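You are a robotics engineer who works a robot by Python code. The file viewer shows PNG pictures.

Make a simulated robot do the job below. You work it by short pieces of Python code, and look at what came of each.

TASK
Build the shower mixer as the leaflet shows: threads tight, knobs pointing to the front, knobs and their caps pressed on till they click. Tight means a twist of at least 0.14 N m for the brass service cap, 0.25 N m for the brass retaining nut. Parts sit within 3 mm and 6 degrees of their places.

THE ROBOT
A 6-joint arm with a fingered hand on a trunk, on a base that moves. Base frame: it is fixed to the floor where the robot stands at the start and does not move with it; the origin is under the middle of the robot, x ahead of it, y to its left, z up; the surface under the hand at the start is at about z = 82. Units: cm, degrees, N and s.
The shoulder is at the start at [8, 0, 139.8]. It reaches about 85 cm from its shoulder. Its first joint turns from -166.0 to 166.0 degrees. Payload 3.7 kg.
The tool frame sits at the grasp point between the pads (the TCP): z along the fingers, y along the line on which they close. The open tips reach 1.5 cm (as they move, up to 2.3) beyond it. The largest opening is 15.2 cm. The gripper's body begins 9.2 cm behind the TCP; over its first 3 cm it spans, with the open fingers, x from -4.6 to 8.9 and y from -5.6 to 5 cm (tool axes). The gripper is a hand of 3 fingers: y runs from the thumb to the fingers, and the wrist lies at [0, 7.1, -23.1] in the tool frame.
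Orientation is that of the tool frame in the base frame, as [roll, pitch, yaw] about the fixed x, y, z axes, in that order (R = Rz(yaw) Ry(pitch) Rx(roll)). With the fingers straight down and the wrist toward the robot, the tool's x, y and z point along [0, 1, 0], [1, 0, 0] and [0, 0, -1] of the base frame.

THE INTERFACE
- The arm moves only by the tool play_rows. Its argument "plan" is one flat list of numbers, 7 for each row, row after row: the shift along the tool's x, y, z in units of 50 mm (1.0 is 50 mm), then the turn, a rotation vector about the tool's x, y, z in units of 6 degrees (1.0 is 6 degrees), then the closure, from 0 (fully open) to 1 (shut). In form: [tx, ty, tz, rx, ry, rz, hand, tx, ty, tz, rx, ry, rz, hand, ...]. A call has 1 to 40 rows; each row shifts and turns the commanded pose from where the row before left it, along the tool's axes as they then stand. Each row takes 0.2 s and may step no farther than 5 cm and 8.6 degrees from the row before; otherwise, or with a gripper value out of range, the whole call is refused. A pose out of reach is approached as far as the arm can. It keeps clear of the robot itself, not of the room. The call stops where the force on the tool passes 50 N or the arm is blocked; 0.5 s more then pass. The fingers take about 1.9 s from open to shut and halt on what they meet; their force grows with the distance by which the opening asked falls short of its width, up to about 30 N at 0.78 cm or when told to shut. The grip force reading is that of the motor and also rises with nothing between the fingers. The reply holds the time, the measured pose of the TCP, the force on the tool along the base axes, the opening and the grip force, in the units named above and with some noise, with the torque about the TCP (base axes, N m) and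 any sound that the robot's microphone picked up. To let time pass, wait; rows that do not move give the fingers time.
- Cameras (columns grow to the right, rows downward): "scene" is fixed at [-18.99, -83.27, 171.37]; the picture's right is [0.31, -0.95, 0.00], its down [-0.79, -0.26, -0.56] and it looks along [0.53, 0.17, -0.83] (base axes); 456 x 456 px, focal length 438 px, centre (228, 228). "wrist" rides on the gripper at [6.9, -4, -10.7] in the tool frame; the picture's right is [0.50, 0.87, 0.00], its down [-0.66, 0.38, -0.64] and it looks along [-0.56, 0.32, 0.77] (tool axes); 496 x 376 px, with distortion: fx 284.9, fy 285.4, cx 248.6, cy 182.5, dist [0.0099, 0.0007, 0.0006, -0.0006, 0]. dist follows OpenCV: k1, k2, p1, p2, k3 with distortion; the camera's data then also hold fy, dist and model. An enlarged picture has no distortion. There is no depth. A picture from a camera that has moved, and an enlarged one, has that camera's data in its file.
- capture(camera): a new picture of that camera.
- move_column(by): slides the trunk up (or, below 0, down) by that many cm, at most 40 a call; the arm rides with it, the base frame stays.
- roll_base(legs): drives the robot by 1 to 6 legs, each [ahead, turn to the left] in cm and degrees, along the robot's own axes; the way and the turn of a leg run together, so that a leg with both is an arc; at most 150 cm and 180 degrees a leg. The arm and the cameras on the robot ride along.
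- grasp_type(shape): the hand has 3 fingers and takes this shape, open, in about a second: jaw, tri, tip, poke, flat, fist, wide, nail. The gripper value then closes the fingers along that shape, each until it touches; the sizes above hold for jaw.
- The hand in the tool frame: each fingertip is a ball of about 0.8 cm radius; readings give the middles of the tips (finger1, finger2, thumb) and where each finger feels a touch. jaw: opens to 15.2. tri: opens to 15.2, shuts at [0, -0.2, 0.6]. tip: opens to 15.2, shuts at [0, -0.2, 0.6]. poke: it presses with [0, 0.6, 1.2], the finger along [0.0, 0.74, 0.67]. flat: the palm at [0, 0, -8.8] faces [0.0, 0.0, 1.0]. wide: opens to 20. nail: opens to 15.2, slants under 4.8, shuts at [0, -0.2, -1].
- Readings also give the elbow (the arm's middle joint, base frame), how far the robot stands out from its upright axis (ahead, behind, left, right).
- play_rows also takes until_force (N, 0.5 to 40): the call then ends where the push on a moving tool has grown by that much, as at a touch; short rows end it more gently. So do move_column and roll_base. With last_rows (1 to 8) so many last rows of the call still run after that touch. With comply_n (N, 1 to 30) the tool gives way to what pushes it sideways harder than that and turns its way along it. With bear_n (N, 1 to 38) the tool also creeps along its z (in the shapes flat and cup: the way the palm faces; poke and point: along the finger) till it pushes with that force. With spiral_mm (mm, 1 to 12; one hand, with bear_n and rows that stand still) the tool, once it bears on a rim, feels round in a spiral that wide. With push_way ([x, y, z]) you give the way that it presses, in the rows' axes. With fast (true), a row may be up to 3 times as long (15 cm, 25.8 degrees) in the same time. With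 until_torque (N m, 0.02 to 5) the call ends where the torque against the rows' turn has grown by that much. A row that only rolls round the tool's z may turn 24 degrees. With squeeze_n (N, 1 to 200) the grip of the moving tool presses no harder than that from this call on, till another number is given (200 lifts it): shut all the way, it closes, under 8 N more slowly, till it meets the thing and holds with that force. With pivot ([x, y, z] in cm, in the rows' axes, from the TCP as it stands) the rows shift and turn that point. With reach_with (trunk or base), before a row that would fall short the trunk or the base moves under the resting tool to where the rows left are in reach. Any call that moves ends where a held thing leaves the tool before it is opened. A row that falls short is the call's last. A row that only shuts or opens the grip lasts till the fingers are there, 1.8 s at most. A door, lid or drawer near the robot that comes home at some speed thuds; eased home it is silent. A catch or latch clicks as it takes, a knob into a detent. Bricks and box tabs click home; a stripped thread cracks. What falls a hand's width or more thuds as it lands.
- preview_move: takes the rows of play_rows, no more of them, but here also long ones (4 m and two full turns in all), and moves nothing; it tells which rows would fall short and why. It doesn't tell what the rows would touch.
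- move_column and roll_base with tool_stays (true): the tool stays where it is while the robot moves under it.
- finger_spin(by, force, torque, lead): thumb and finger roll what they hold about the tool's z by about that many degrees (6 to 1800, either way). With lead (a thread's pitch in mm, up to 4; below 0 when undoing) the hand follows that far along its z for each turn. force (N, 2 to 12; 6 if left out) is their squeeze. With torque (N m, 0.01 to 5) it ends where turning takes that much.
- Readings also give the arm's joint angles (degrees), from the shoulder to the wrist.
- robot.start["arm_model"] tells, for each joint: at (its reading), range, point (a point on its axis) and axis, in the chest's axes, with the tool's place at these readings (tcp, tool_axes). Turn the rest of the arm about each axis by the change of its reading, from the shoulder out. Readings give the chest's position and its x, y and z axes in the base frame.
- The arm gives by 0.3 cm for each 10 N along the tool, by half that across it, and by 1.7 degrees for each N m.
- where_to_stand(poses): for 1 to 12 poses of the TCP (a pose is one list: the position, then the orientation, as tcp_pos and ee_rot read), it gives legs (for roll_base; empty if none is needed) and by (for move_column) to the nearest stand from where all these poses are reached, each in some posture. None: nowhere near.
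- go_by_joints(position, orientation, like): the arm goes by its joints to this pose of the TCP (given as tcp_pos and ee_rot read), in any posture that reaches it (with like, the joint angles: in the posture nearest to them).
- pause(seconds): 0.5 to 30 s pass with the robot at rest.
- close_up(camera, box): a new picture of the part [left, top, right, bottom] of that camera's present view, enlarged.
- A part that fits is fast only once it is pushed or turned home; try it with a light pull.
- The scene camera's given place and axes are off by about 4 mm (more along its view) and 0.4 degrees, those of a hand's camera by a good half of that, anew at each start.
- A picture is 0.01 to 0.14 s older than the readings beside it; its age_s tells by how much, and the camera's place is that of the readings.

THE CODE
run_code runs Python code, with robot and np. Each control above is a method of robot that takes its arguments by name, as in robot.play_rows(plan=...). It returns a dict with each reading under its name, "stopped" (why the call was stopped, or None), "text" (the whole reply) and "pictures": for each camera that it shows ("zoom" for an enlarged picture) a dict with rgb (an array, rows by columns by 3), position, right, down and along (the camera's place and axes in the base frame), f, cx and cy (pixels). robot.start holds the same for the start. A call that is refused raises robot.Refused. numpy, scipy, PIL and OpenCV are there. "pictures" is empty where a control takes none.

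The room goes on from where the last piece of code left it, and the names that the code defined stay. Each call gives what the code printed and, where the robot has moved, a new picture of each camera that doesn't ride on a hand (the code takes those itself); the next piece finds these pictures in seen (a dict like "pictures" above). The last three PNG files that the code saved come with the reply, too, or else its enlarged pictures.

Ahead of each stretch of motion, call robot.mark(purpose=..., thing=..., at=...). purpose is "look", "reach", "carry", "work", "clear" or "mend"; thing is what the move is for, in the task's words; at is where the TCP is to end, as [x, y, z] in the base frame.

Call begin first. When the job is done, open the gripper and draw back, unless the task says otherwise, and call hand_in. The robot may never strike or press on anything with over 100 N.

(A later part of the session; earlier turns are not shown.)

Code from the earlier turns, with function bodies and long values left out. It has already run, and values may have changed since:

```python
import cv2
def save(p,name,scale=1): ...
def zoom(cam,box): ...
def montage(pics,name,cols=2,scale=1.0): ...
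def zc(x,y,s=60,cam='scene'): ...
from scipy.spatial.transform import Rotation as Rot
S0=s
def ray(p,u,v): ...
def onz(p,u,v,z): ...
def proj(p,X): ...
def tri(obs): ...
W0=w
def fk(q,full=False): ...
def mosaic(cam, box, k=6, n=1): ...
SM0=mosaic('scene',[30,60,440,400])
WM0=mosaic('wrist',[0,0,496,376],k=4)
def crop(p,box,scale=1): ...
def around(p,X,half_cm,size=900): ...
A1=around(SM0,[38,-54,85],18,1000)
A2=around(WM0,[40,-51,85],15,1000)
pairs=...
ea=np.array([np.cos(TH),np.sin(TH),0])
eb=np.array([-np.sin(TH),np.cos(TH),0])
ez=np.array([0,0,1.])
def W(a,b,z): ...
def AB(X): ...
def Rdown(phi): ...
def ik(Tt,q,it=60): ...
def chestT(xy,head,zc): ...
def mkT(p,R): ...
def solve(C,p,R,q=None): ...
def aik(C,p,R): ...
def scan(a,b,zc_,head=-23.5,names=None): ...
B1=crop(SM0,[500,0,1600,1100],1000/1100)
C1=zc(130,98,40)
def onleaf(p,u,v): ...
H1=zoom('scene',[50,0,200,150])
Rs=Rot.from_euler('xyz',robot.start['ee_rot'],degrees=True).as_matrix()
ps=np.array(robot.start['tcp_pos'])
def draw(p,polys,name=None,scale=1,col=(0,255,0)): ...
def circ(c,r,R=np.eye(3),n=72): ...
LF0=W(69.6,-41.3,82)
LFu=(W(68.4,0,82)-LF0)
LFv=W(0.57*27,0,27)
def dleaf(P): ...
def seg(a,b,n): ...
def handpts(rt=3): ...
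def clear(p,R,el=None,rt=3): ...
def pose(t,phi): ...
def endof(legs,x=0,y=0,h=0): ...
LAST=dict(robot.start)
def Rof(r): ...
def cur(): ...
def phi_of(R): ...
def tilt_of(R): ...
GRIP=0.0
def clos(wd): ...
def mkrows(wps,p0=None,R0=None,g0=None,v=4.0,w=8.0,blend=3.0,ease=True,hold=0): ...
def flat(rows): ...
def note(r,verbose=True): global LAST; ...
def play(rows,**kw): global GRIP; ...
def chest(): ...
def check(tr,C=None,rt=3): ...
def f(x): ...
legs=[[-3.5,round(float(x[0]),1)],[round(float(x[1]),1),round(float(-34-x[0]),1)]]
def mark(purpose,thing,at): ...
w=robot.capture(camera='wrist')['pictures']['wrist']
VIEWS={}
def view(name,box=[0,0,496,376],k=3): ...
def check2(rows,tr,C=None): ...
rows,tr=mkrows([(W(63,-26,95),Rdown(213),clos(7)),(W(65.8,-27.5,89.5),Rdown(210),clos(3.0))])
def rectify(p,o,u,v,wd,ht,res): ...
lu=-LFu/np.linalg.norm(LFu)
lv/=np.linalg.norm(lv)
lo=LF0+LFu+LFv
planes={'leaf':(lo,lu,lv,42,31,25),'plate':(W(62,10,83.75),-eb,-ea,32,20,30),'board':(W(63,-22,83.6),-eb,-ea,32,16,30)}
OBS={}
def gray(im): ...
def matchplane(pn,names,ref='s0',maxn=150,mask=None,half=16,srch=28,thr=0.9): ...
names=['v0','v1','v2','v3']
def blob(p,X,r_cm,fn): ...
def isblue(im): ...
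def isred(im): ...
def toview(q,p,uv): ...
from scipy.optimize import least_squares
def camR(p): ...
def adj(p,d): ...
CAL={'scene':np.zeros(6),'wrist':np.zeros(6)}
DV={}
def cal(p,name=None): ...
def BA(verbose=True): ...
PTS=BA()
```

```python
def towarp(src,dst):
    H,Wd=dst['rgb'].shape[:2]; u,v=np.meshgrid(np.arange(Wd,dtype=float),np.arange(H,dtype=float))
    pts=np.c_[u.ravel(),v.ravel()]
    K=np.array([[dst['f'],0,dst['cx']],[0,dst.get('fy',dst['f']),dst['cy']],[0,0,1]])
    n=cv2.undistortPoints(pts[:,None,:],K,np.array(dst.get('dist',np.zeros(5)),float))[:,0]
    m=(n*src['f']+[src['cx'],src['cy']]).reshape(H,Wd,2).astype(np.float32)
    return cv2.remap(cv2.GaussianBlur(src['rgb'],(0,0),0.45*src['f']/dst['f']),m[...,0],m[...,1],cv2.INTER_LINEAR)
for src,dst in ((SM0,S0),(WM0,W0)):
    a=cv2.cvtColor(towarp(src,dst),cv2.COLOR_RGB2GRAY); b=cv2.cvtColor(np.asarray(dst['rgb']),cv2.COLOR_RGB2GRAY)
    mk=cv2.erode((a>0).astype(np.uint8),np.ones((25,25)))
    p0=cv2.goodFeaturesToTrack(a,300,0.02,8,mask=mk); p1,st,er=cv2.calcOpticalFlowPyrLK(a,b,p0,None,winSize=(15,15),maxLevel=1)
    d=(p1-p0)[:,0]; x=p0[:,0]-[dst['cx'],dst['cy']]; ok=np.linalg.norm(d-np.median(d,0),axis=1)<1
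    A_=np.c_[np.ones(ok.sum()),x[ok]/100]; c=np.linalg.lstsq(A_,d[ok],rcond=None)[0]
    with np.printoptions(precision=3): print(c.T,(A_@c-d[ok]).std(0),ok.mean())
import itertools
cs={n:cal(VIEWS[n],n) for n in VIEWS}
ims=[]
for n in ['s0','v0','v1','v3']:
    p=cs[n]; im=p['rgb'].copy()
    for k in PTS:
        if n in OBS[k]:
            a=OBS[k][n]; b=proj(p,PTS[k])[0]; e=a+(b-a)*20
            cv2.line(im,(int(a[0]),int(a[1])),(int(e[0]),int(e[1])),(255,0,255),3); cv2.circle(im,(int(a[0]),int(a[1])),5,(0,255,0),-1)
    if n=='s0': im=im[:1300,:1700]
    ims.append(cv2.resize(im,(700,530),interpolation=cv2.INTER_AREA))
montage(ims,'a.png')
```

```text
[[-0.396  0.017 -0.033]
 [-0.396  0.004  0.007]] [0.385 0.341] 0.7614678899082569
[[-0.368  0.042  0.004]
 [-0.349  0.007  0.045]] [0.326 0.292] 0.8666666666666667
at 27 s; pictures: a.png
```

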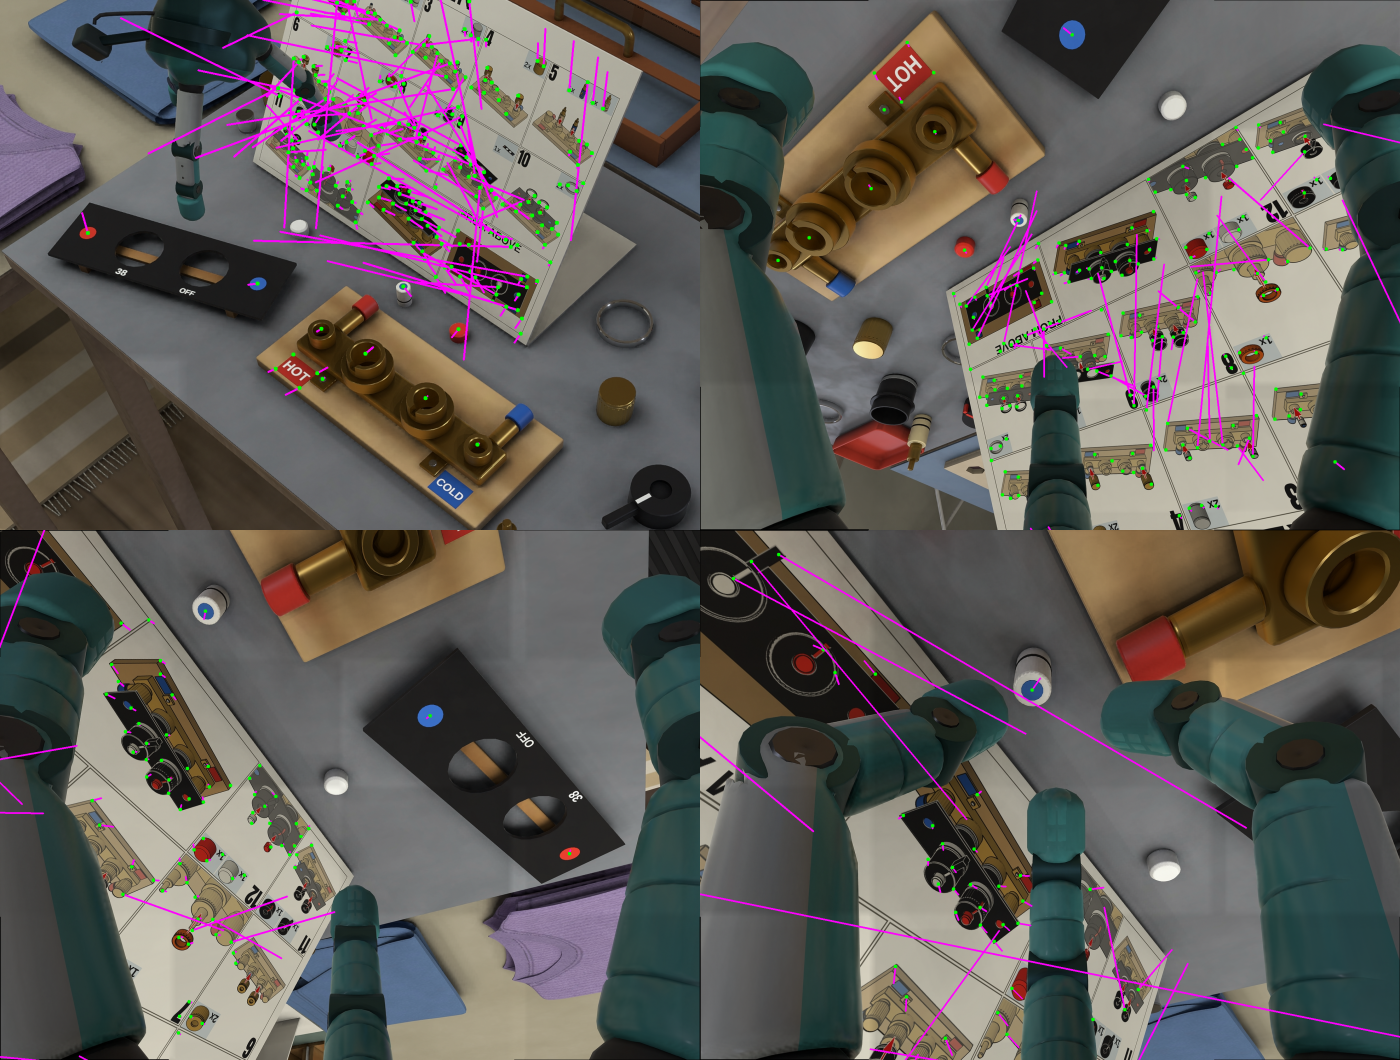

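```python
def cleanplane(pn,names,ref='s0',thr=0.06):
    o,u,v,wd,ht,res=planes[pn]; nrm=np.cross(u,v)
    def pl(p,uv):
        c,d=ray(p,*uv); X=c+d*((o-c)@nrm)/(d@nrm); return [(X-o)@u,(X-o)@v]
    for n in names:
        ks=[k for k in OBS if isinstance(k,tuple) and k[0]==pn and n in OBS[k]]
        if len(ks)<8:
            for k in ks: del OBS[k][n]
            continue
        a=np.array([pl(VIEWS[ref],OBS[k][ref]) for k in ks]); b=np.array([pl(VIEWS[n],OBS[k][n]) for k in ks])
        H,m=cv2.findHomography(a,b,cv2.RANSAC,thr); m=m.ravel()>0
        e=cv2.perspectiveTransform(a[m][:,None],H)[:,0]-b[m]
        print(n,len(ks),m.sum(),e.std(0).round(4).tolist())
        for k,g in zip(ks,m):
            if not g: del OBS[k][n]
cleanplane('leaf',names)
for n in VIEWS: VIEWS[n]=dict(VIEWS[n]); VIEWS[n]['cx']-=0.5; VIEWS[n]['cy']-=0.5
SM0=VIEWS['s0']
_m0=mosaic
def mosaic(cam,box,k=6,n=1):
    m=_m0(cam,box,k,n); m['cx']-=0.5; m['cy']-=0.5; return m
CAL={'scene':np.zeros(6),'wrist':np.zeros(6)}; DV={}
PTS=BA()
for k in PTS:
    if not isinstance(k,tuple): print(k,AB(PTS[k]))
```

```text
v0 207 190 [0.0076, 0.0069]
v1 102 73 [0.0072, 0.0089]
v2 123 95 [0.0099, 0.0073]
v3 57 32 [0.0097, 0.0066]
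scene [-0.138 -0.207 -0.57  -0.041  0.412  0.166] [0.239 0.215 0.323 0.085 0.107 0.149]
wrist [-0.204  0.103  0.382 -0.183  0.145 -0.118] [0.056 0.154 0.181 0.068 0.118 0.141]
s0 222 med res 0.007 
v0 202 med res 0.002 [-0.003 -0.002  0.004  0.015  0.008 -0.026]
v1 76 med res 0.003 [ 0.036  0.006  0.001  0.008  0.045 -0.009]
v2 98 med res 0.003 [-0.022 -0.013  0.014 -0.001 -0.022  0.007]
v3 33 med res 0.005 [-0.014  0.011 -0.014 -0.034 -0.023  0.021]
valve1 [ 66.42 -28.03  84.86]
plBlue [ 56.94 -15.6   84.02]
plRed [49.58  4.06 84.01]
screwH [ 52.62 -30.07  84.26]
hotL1 [ 50.55 -25.25  83.73]
hotL2 [ 53.03 -25.26  83.68]
hotL3 [ 53.04 -28.84  83.68]
hotL4 [ 50.48 -28.79  83.7 ]
hot [ 55.72 -27.01  86.81]
L [ 55.71 -33.48  88.35]
R [ 55.65 -41.5   88.4 ]
cold [ 55.76 -47.93  86.74]
redTop [ 66.81 -35.5   83.36]
at 27 s; pictures: none, as the robot has not moved
```

```python
from scipy.ndimage import map_coordinates
def V(n): return cal(VIEWS[n],n)
def edges(p,c,r,R=np.eye(3),srch=0.12,arc=None,n=90,sign=0,sm=0.012):
    """edge points near a projected circle; search width in cm"""
    c=np.array(c,float); d=(c-p['position'])@p['along']; k=p['f']/d
    t=np.linspace(0,2*np.pi,n,endpoint=False)
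    if arc is not None:
        to=(p['position']-c)@R; a0=np.arctan2(to[1],to[0])   # 0 = side toward the camera
        t=np.concatenate([a0+np.radians(np.linspace(a,b,max(6,int(n*(b-a)/360)))) for a,b in arc])
    f_=lambda t: proj(p,c+np.c_[r*np.cos(t),r*np.sin(t),0*t]@R.T)
    uv=f_(t); tg_=f_(t+0.01)-f_(t-0.01); tg_/=np.linalg.norm(tg_,axis=1)[:,None]; nr=np.c_[tg_[:,1],-tg_[:,0]]
    nr*=np.sign(((uv-proj(p,c))*nr).sum(1))[:,None]
    s_=np.linspace(-srch,srch,61)*k; prof=np.zeros((len(t),61,3))
    for o in (-0.03,0,0.03):
        X=uv[:,None]+nr[:,None]*s_[None,:,None]+tg_[:,None]*o*k
        for ch in range(3): prof[...,ch]+=map_coordinates(p['rgb'][...,ch],[X[...,1],X[...,0]],order=1,output=float)
    prof=np.sqrt(prof/3+4)
    from scipy.ndimage import gaussian_filter1d
    g=gaussian_filter1d(prof,max(sm*k,0.8)/(s_[1]-s_[0]),axis=1,order=1)
    g=np.linalg.norm(g,axis=2) if sign==0 else (sign*g.sum(2)).clip(0)
    j=g.argmax(1); H,Wd=p['rgb'].shape[:2]
    ok=(j>1)&(j<59)&(uv[:,0]>8)&(uv[:,1]>8)&(uv[:,0]<Wd-8)&(uv[:,1]<H-8)
    st=g[np.arange(len(t)),j]; ok&=st>0.25*np.percentile(st,70)
    return t[ok],(uv+nr*s_[j][:,None])[ok],nr[ok],k
def fitc(ps_,c,r,fix='',srch=(0.2,0.1,0.05),arc=None,R=np.eye(3),sign=0,name=None,pr=True):
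    x=np.r_[c,r].astype(float); free=[i for i,ch in enumerate('xyzr') if ch not in fix]
    for s_ in srch:
        E=[edges(p,x[:3],x[3],R,s_,arc,sign=sign) for p in ps_]
        def res(y):
            z=x.copy(); z[free]=y
            return np.concatenate([((proj(p,z[:3]+np.c_[z[3]*np.cos(t),z[3]*np.sin(t),0*t]@R.T)-uv)*nr).sum(1)/k for p,(t,uv,nr,k) in zip(ps_,E)])
        sol=least_squares(res,x[free],loss='cauchy',f_scale=s_/6); x[free]=sol.x
    if pr:
        with np.printoptions(precision=3): print(name or '',AB(x[:3]),'r %.3f'%x[3],'med %.3f'%np.median(np.abs(sol.fun)),'n',len(sol.fun))
    return x[:3],x[3]
def show(ps_,X,half,polys,name,size=500,cols=None):
    montage([draw(around(p,X,half,size),polys)[:size,:size] for p in ps_],name,cols or min(3,len(ps_)))
vs=[V(n) for n in ['s0','v0','v1','v2','v3']]
cv1,_=fitc(vs,PTS['valve1'],0.38,name='valve dot')
cb,rb=fitc([vs[0],vs[1],vs[4]],[cv1[0],cv1[1],82.2],0.72,fix='xy',arc=[(-70,70)],name='valve foot')
show(vs,cv1-1.3*ez,2.5,[circ(cv1,0.38),circ(cb,rb),circ(cv1-0.1*ez,rb)],'a.png',400)
ho,hro=fitc(vs,PTS['hot'],1.38,name='hot outer'); hi,hri=fitc(vs,ho,0.86,name='hot inner',srch=(0.12,0.06))
show(vs,ho,2.5,[circ(ho,hro),circ(hi,hri)],'b.png',400)
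S3=zc(180,150,110); save(S3,'c.png',2)
```

```text
valve dot [ 66.424 -28.023  84.85 ] r 0.447 med 0.003 n 450
valve foot [ 66.424 -28.023  82.404] r 0.800 med 0.007 n 99
hot outer [ 55.725 -27.037  86.844] r 1.335 med 0.010 n 299
hot inner [ 55.723 -27.046  86.758] r 0.835 med 0.006 n 366
at 27 s; pictures: a.png, b.png, c.png
```

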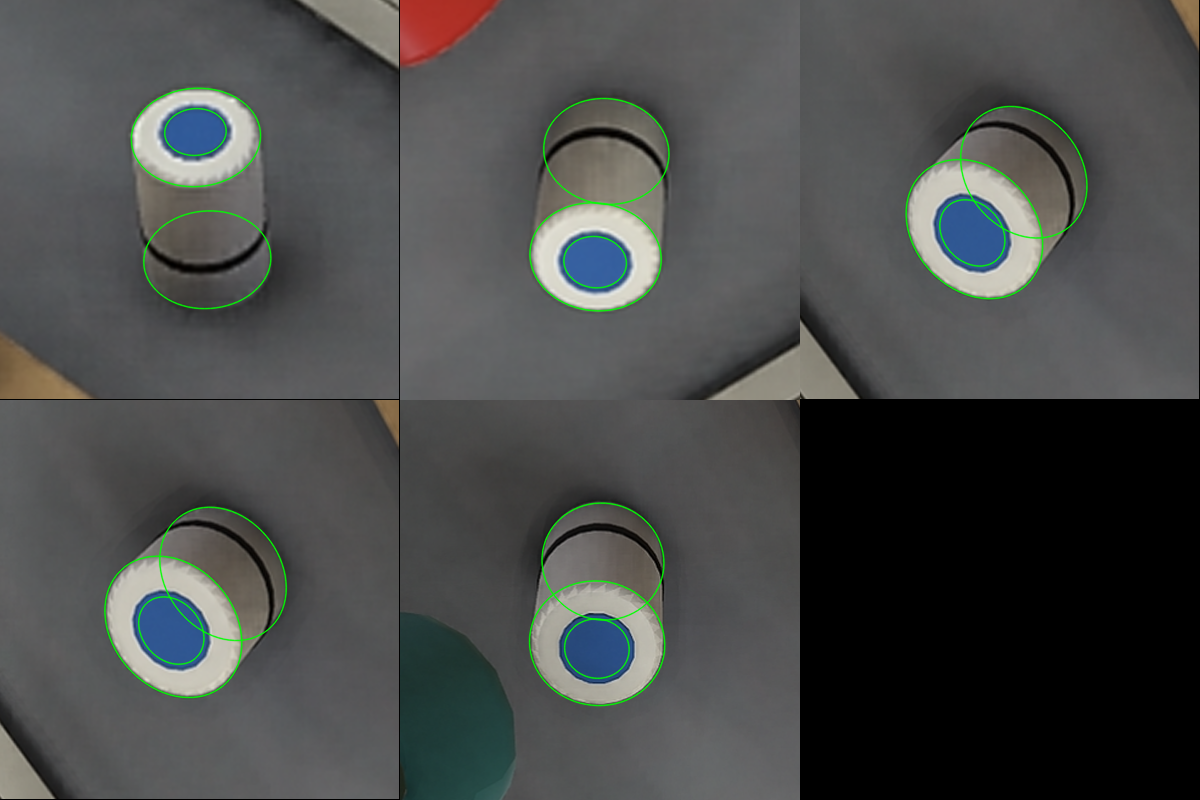

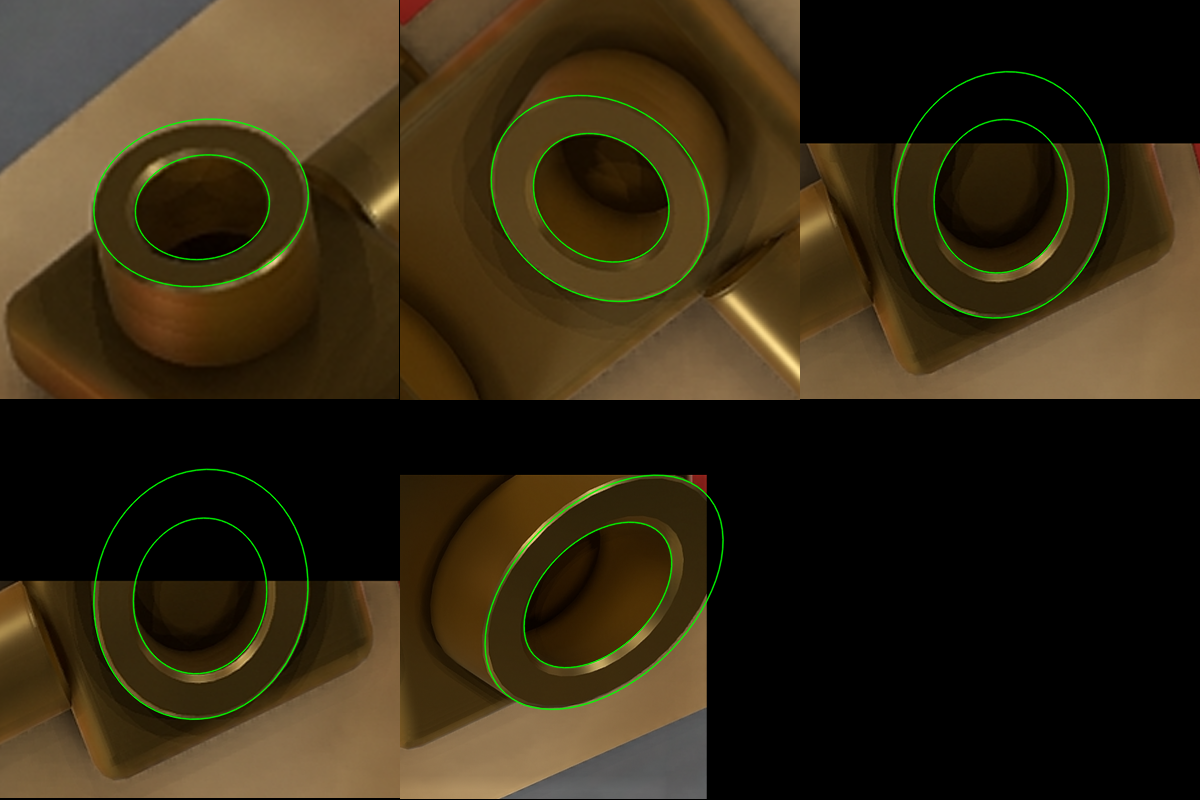

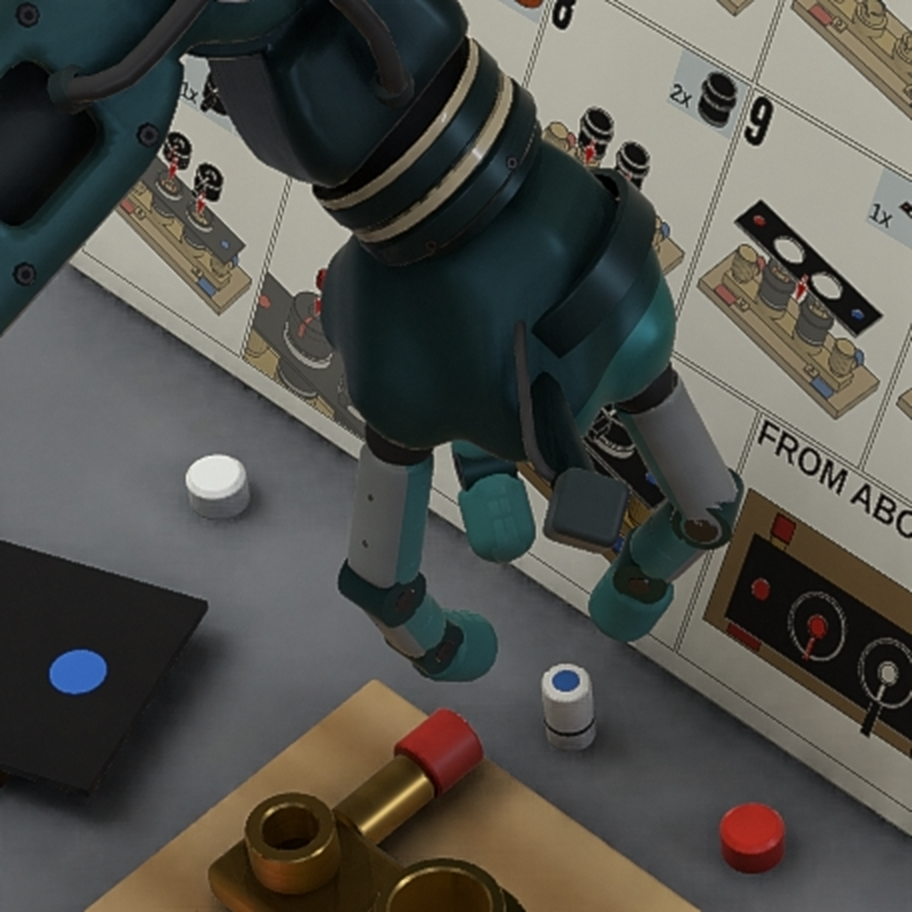

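```python
v3=V('v3'); p3,R3=VIEWS['v3']['tcp']
def onfinger(p,uv,an,off,p3,R3):
    u=np.array([np.cos(np.radians(an)),np.sin(np.radians(an)),0]); n=np.cross([0,0,1],u)
    o,d=ray(p,*uv); o=R3.T@(o-p3); d=R3.T@d; n=n*np.sign(o@n); X=o+d*(off-o@n)/(d@n); return np.array([X@u,X[2]])
for off in (0.7,0.9):
    print(off,'f1 PIP',onfinger(v3,(1696,632),30,off,p3,R3),'DIP',onfinger(v3,(1370,480),30,off,p3,R3),'th PIP',onfinger(v3,(292,612),-90,off,p3,R3),'DIP',onfinger(v3,(694,528),-90,off,p3,R3))
    s3=cal(S3); print('  scene f1 PIP',onfinger(s3,(202,300),30,off,p3,R3),'DIP',onfinger(s3,(223.5,325),30,off,p3,R3),'th PIP',onfinger(s3,(351,264),-90,off,p3,R3))
tips=[p3+R3@t for t in VIEWS['v3']['tips']]
def sph(p,c,r):
    d=c-p['position']; d/=np.linalg.norm(d); a=np.cross(d,[0.3,0.2,1]); a/=np.linalg.norm(a); return circ(c,r,np.c_[a,np.cross(d,a),d])
draw(around(v3,p3,4,900),[sph(v3,t,0.8) for t in tips],'a.png')
two=[V('s0'),V('v0')]
PORT={}
PORT['hot']=(ho+hi)/2; PORT['hot'][2]=86.87
for n,ro,ri in (('cold',1.335,0.835),('L',1.95,1.5),('R',1.95,1.2)):
    co_,r1=fitc(two,PTS[n],ro,name=n+' outer',srch=(0.15,0.08,0.05)); ci,r2=fitc(two,co_,ri,name=n+' inner',srch=(0.15,0.08,0.05)); PORT[n]=(co_+ci)/2; PORT[n+'r']=(r1,r2)
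fl,_=fitc(two,ho-1.7*ez,0.835,fix='xyr',arc=[(130,230)],name='hot floor',srch=(0.25,0.1))
ims=[draw(around(p,PORT[n],3,400),[circ(PORT[n],r) for r in PORT.get(n+'r',(1.335,0.835))]+([circ(fl,0.835)] if n=='hot' else []))[:400,:400] for p in two for n in ('hot','L','R','cold')]
montage(ims,'b.png',4)
```

```text
0.7 f1 PIP [ 5.65 -4.03] DIP [ 4.29 -0.63] th PIP [ 5.96 -4.03] DIP [ 3.77 -1.08]
  scene f1 PIP [ 5.31 -3.93] DIP [ 3.98 -0.62] th PIP [ 5.8 -4.1]
0.9 f1 PIP [ 5.59 -4.23] DIP [ 4.28 -0.94] th PIP [ 5.9  -4.24] DIP [ 3.78 -1.38]
  scene f1 PIP [ 5.47 -4.2 ] DIP [ 4.14 -0.91] th PIP [ 5.85 -4.32]
cold outer [ 55.691 -48.044  86.841] r 1.313 med 0.005 n 143
cold inner [ 55.713 -48.083  86.75 ] r 0.840 med 0.008 n 130
L outer [ 55.721 -33.516  88.442] r 1.890 med 0.005 n 138
L inner [ 55.723 -33.556  88.349] r 1.455 med 0.008 n 157
R outer [ 55.724 -41.591  88.411] r 1.855 med 0.006 n 141
R inner [ 55.723 -41.572  88.344] r 1.205 med 0.005 n 135
hot floor [ 55.725 -27.037  85.199] r 0.835 med 0.025 n 49
at 27 s; pictures: a.png, b.png
```

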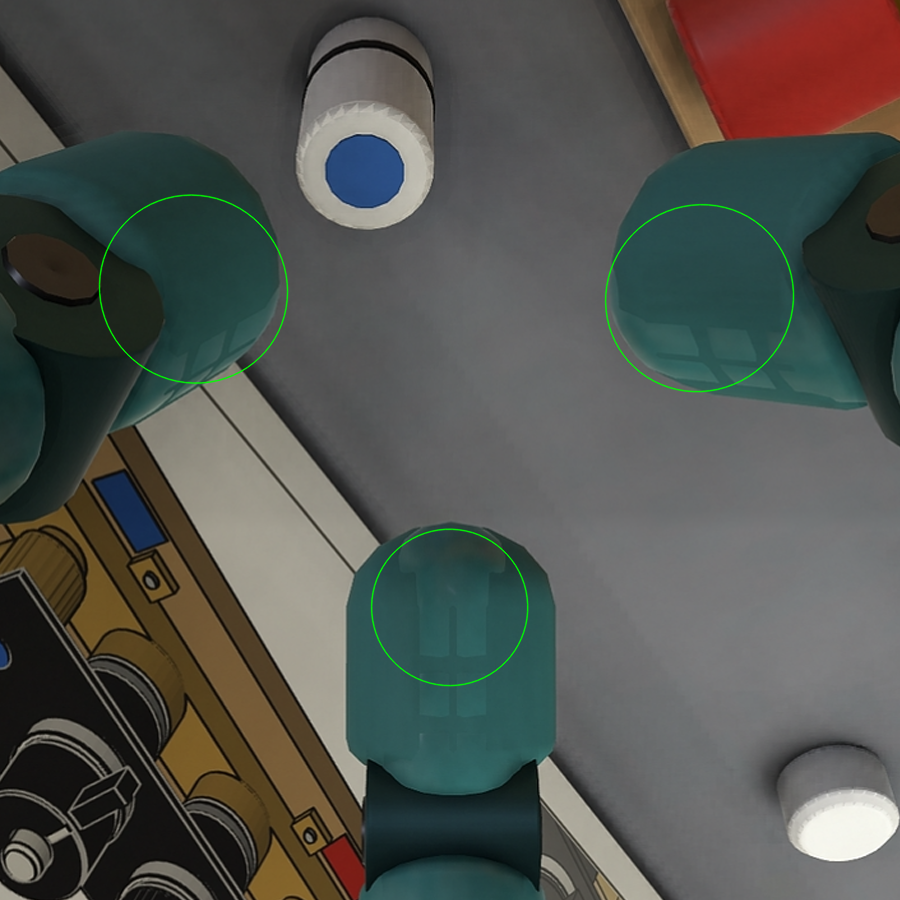

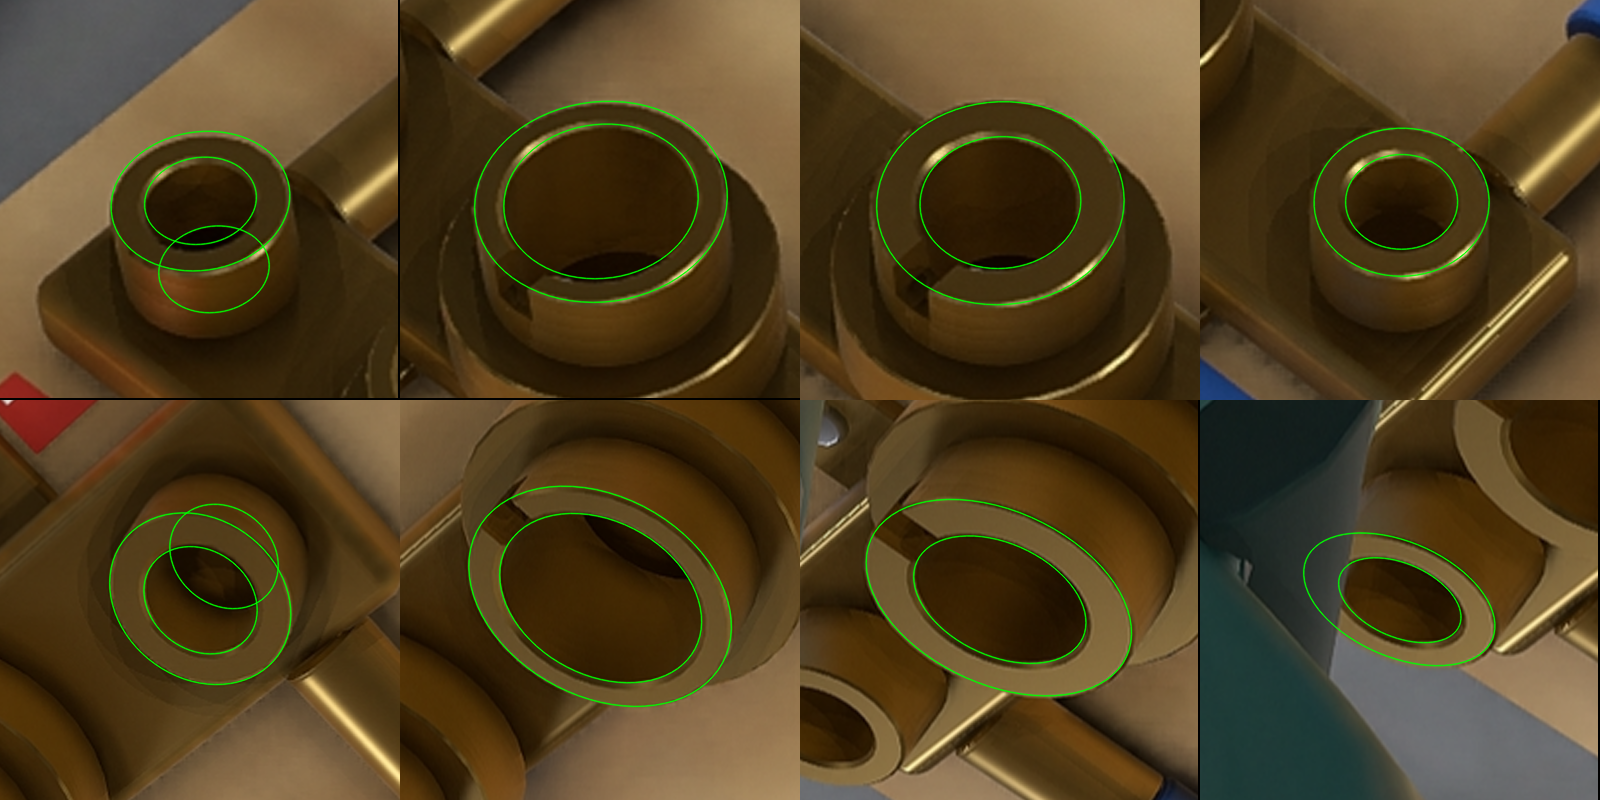

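```python
v1=V('v1'); p1_,R1_=VIEWS['v1']['tcp']
for nm,uv,an in (('th DIP',(55,137),-90),('th PIP',(10,295),-90),('f1 DIP',(965,143),30)):
    print(nm,onfinger(cal(w),(uv[0]/2,uv[1]/2),an,0.9,p1_,R1_))
h1=cal(H1)
print('f2 PIP',onfinger(h1,(628/2,592/2),150,0.9,ps,Rs),'DIP',onfinger(h1,(675/2,661/2),150,0.9,ps,Rs),'base',onfinger(h1,(528/2,495/2),150,0,ps,Rs))
s3=cal(S3); print('f1 base',onfinger(s3,(397/2,440/2),30,0,p3,R3),'th base',onfinger(s3,(648/2,390/2),-90,0,p3,R3))
LP=np.array([AB(PTS[k]) for k in PTS if isinstance(k,tuple)]); Am=np.c_[np.ones(len(LP)),LP[:,1],LP[:,2]-82]; co=np.linalg.lstsq(Am,LP[:,0],rcond=None)[0]; print(co.round(4).tolist(),(Am@co-LP[:,0]).std())
b1=cal(B1); LBL=onleaf(b1,104,360); LBR=onleaf(b1,708,769); LTR=onleaf(b1,962,157); LTL=onleaf(cal(S0),157.7,19.3); print(LBL,LBR,LTR,LTL)
a1=cal(A1); a2=cal(A2)
for nm,uv in dict(FL=(146,458),BL=(394,260),BR=(987,687),FR=(748,930)).items(): print('board',nm,AB(onz(a1,*uv,83.7)))
Ry_=np.c_[eb,ez,ea]
def cyl_a(b,z,r,a0,a1_): return [circ(W(a,b,z),r,Ry_) for a in (a0,a1_)]
polys=cyl_a(-27.04,84.7,1.0,61.5,63.3)
show([V('s0'),V('v0'),V('v2'),V('v3')],W(62,-27,84.7),3.5,polys,'a.png',450,4)
```

```text
th DIP [ 8.15 -1.95]
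th PIP [ 6.93 -5.1 ]
f1 DIP [ 8.07 -1.89]
f2 PIP [ 6.76 -5.12] DIP [ 8.01 -1.8 ] base [ 3.98 -8.96]
f1 base [ 4.17 -9.04] th base [ 4.23 -8.67]
[69.5817, -0.0033, 0.5747] 0.015892178367394316
[70.04  0.12 82.8 ] [ 70.21 -41.9   82.86] [ 85.16 -41.73 108.86] [ 84.96   0.28 108.75]
board FL [ 50.27 -22.69  83.7 ]
board BL [ 63.13 -22.72  83.7 ]
board BR [ 63.02 -52.48  83.7 ]
board FR [ 50.25 -52.53  83.7 ]
at 27 s; pictures: a.png
```

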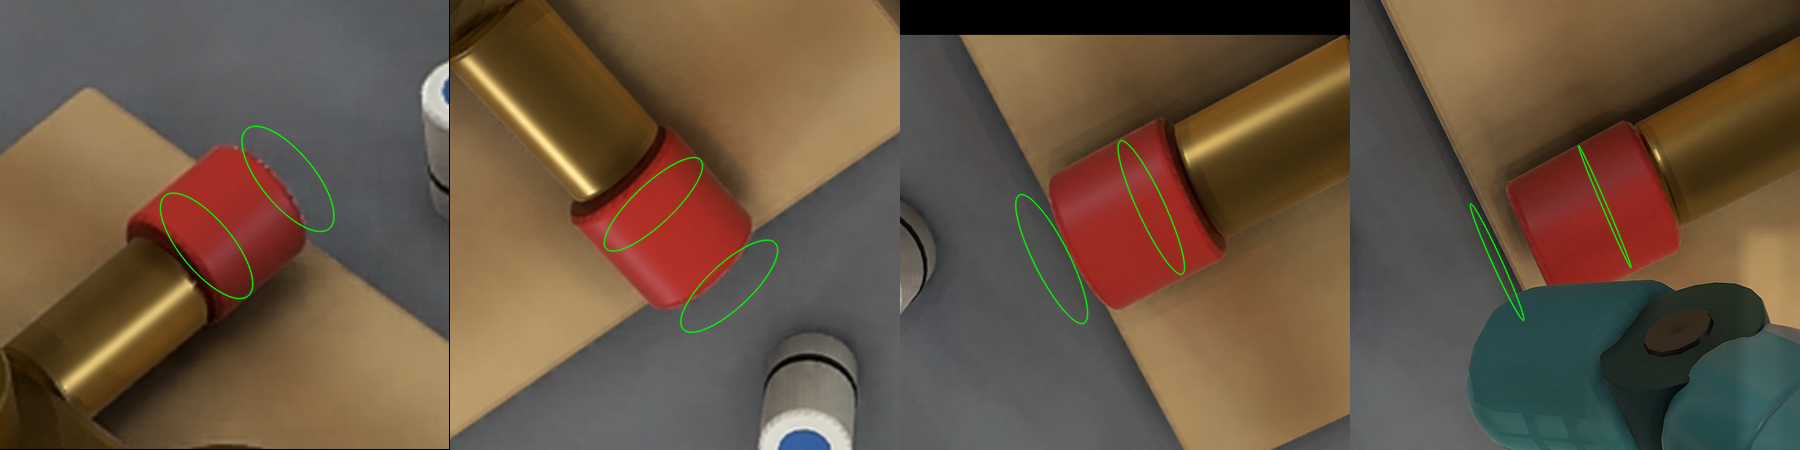

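```python
ZT=82.33
sc=V('s0'); s0c=cal(S0)
px=dict(white=(151,153.5),red=(216,196.5),filt1=(130,110.5),filt2=(305,358.5),cap1=(279,227),blue=(235,290),cream=(364,208),nut1=(249,320),nut2=(325,341),orange=(283.5,326),sl1=(329,219),sl2=(345,297),ring1=(283,192.5),ring2=(376.5,261),knobR=(333,181),knobW=(296,266))
G={n:onz(s0c,*uv,ZT) for n,uv in px.items()}
CR={n:around(sc,G[n]+ez*(3.5 if n in('blue','cream') else 1.5),5 if n in('blue','cream','sl1','sl2','knobW') else 4,500) for n in G}
def gridim(q):
    im=q['rgb'][:500,:500].copy(); im=((im/255.)**0.7*255).astype(np.uint8)
    return im
order=list(G)
montage([gridim(CR[n]) for n in order[:6]],'a.png',3); montage([gridim(CR[n]) for n in order[6:12]],'b.png',3); montage([gridim(CR[n]) for n in order[12:]],'c.png',2)
print(order)
```

```text
['white', 'red', 'filt1', 'filt2', 'cap1', 'blue', 'cream', 'nut1', 'nut2', 'orange', 'sl1', 'sl2', 'ring1', 'ring2', 'knobR', 'knobW']
at 27 s; pictures: a.png, b.png, c.png
```

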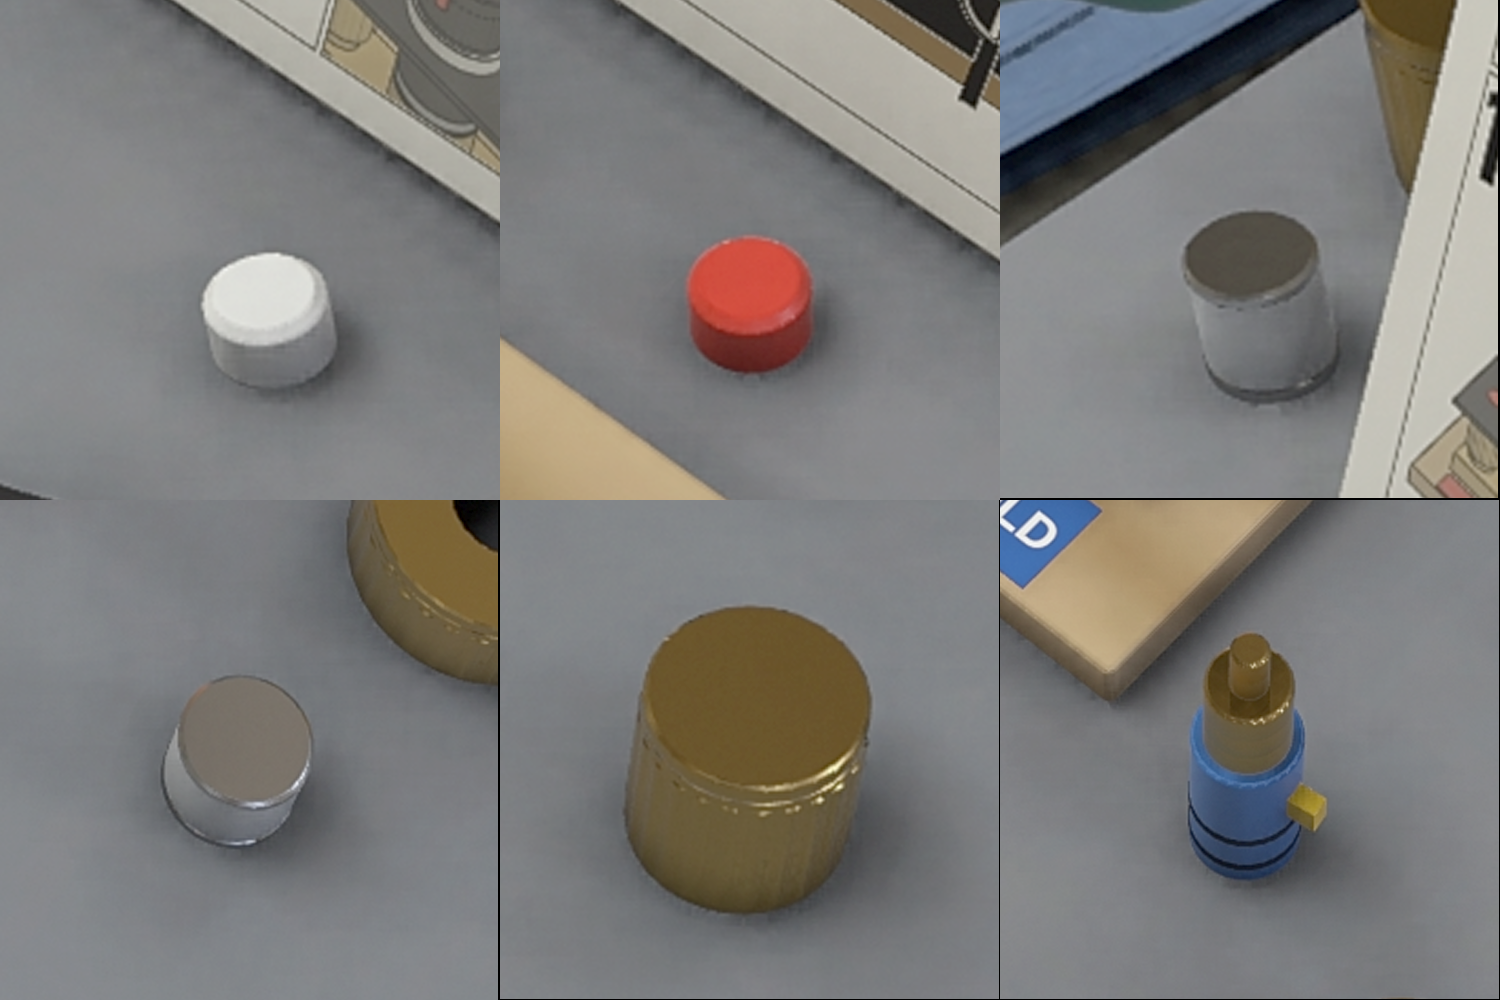

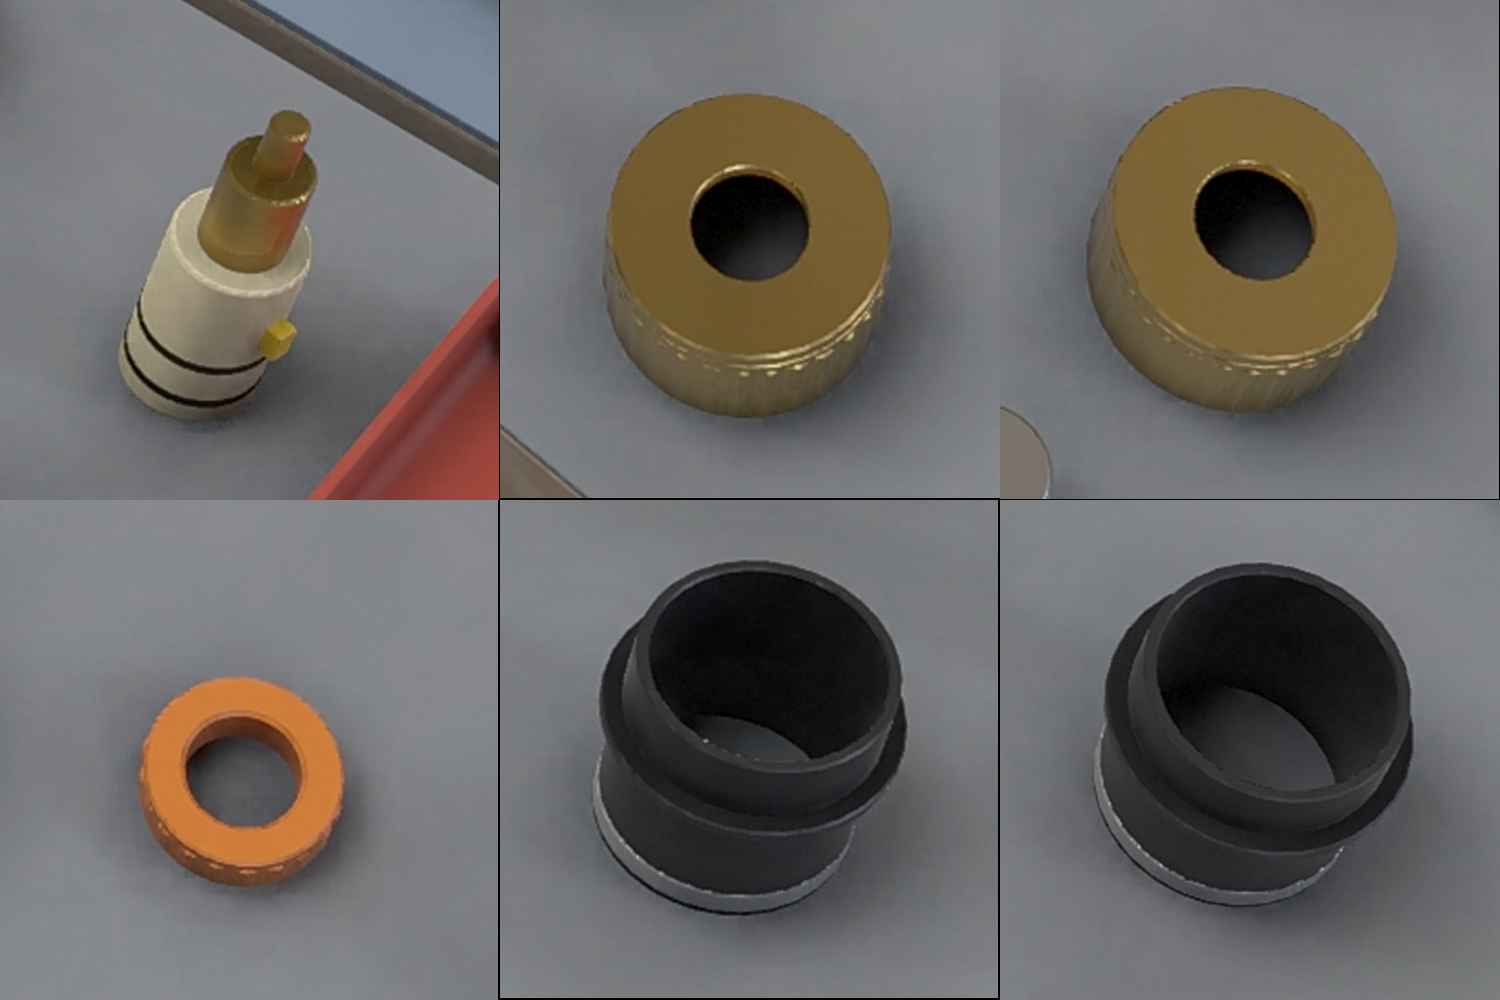

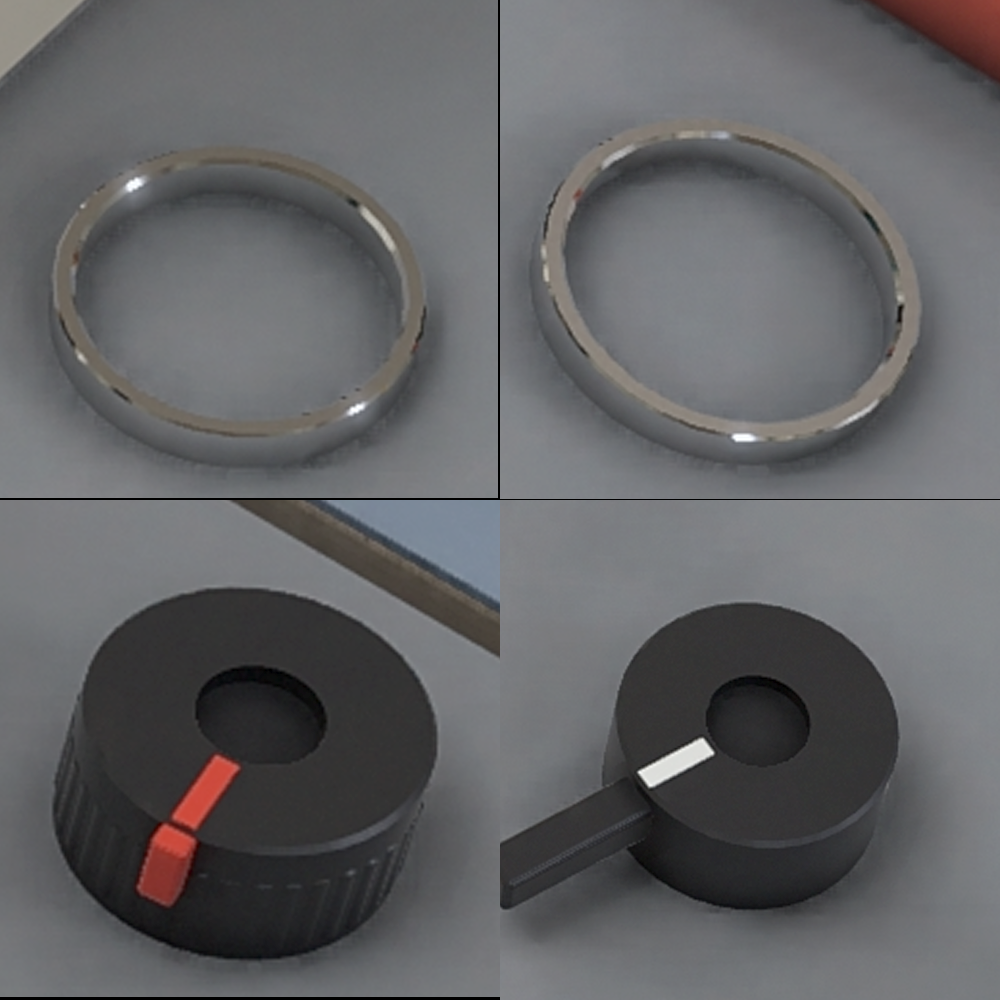

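```python
rim=dict(white=[[(272,385),(212,355),(335,345)],[(203,303),(268,253),(329,295),(265,343)]],
red=[[(251,370),(191,328),(311,328)],[(189,288),(250,237),(312,286),(250,333)]],
filt1=[[(272,402),(206,370),(337,355)],[(184,262),(255,211),(319,250),(250,302)]],
filt2=[[(236,345),(162,275),(290,315)],[(179,237),(245,175),(313,245),(247,307)]],
cap1=[[(243,412),(126,315),(345,345)],[(143,197),(252,106),(372,205),(258,292)]],
nut1=[[(248,417),(120,335),(375,335)],[(108,225),(250,93),(391,225),(250,360)]],
nut2=[[(245,411),(87,260),(340,368)],[(114,200),(245,87),(396,235),(262,360)]],
orange=[[(243,386),(152,335),(325,345)],[(145,268),(242,177),(342,272),(245,368)]],
sl1=[[(240,414),(94,300),(340,365)],[(136,150),(255,61),(401,185),(290,272)],[(100,195),(406,228),(280,334),(160,290)]],
sl2=[[(243,407),(93,275),(335,365)],[(143,165),(258,63),(411,200),(300,301)],[(106,195),(412,240),(275,350),(160,305)]],
ring1=[[(243,467),(85,392),(395,400)],[(53,285),(232,147),(427,297),(245,438)]],
ring2=[[(250,464),(70,365),(30,265)],[(40,250),(195,117),(421,305),(262,443)]],
knobR=[[(252,459),(53,305),(395,395)],[(82,208),(245,87),(437,240),(280,354)]],
knobW=[[(255,408),(140,355),(365,345)],[(116,215),(250,102),(398,237),(265,343)]],
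blue=[[(245,378),(189,325),(298,345)],[(192,238),(304,243),(248,294)],[(204,185),(295,188),(250,227),(232,150)],[(230,150),(270,152),(250,133),(250,169)]],
cream=[[(195,419),(119,362),(255,395)],[(172,228),(311,245),(250,296)],[(224,165),(316,178),(272,208),(258,137)],[(270,124),(310,128),(288,111),(291,142)]])
PART={}
for n,rs in rim.items():
    q=CR[n]
    def res(x):
        out=[]
        for i,pts in enumerate(rs):
            z=ZT if i==0 else x[2*i+1]; r=x[2] if i==0 else x[2*i+2]
            out+=[np.linalg.norm(onz(q,*uv,z)[:2]-x[:2])-r for uv in pts]
        return np.array(out)
    x0=np.r_[G[n][:2],1.5,np.ravel([[ZT+2*(i+1),1.2] for i in range(len(rs)-1)])]
    sol=least_squares(res,x0); x=sol.x
    PART[n]=dict(c=np.r_[x[:2],ZT],r=x[2],lv=[(x[2*i+1]-ZT,x[2*i+2]) for i in range(1,len(rs))])
    print(n,AB(PART[n]['c']),'r %.2f'%x[2],np.round(PART[n]['lv'],2).tolist(),'res %.3f'%sol.fun.std())
c1=cal(C1); print('cap2',[AB(onz(c1,*uv,ZT+3.9)) for uv in [(568/2,330/2),(660/2,412/2),(640/2,250/2)]])
```

```text
white [ 66.12 -12.05  82.33] r 1.02 [[0.93, 1.0]] res 0.008
red [ 66.79 -35.54  82.33] r 0.98 [[89.63, 70.46]] res 0.000
filt1 [73.89  5.46 82.33] r 1.06 [[2.05, 1.07]] res 0.023
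filt2 [ 47.61 -77.38  82.33] r 1.10 [[1.81, 1.07]] res 0.006
cap1 [ 69.86 -53.67  82.33] r 1.78 [[3.41, 1.8]] res 0.006
nut1 [ 46.5  -63.44  82.33] r 2.24 [[2.43, 2.25]] res 0.019
nut2 [ 53.49 -78.35  82.33] r 2.25 [[2.4, 2.24]] res 0.009
orange [ 50.27 -69.94  82.33] r 1.63 [[0.76, 1.6]] res 0.013
sl1 [ 79.91 -61.49  82.33] r 2.59 [[4.81, 2.56], [3.41, 2.98]] res 0.036
sl2 [ 64.65 -76.03  82.33] r 2.64 [[4.74, 2.57], [3.31, 2.97]] res 0.023
ring1 [ 79.28 -47.81  82.33] r 2.89 [[0.87, 2.99]] res 0.013
ring2 [ 77.69 -76.64  82.33] r 3.09 [[0.47, 3.03]] res 0.032
knobR [ 91.3  -55.41  82.33] r 2.86 [[2.49, 2.79]] res 0.024
knobW [ 64.07 -63.22  82.33] r 2.73 [[2.64, 2.77]] res 0.034
blue [ 49.81 -56.51  82.33] r 1.12 [[3.92, 1.12], [3.17, 1.77], [7.8, 0.39]] res 0.340
cream [ 88.88 -66.12  82.33] r 1.46 [[4.0, 1.37], [6.17, 0.89], [7.59, 0.39]] res 0.010
cap2 [array([78.11,  7.1 , 86.23]), array([77.8 ,  4.98, 86.23]), array([79.82,  7.59, 86.23])]
at 27 s; pictures: none, as the robot has not moved
```

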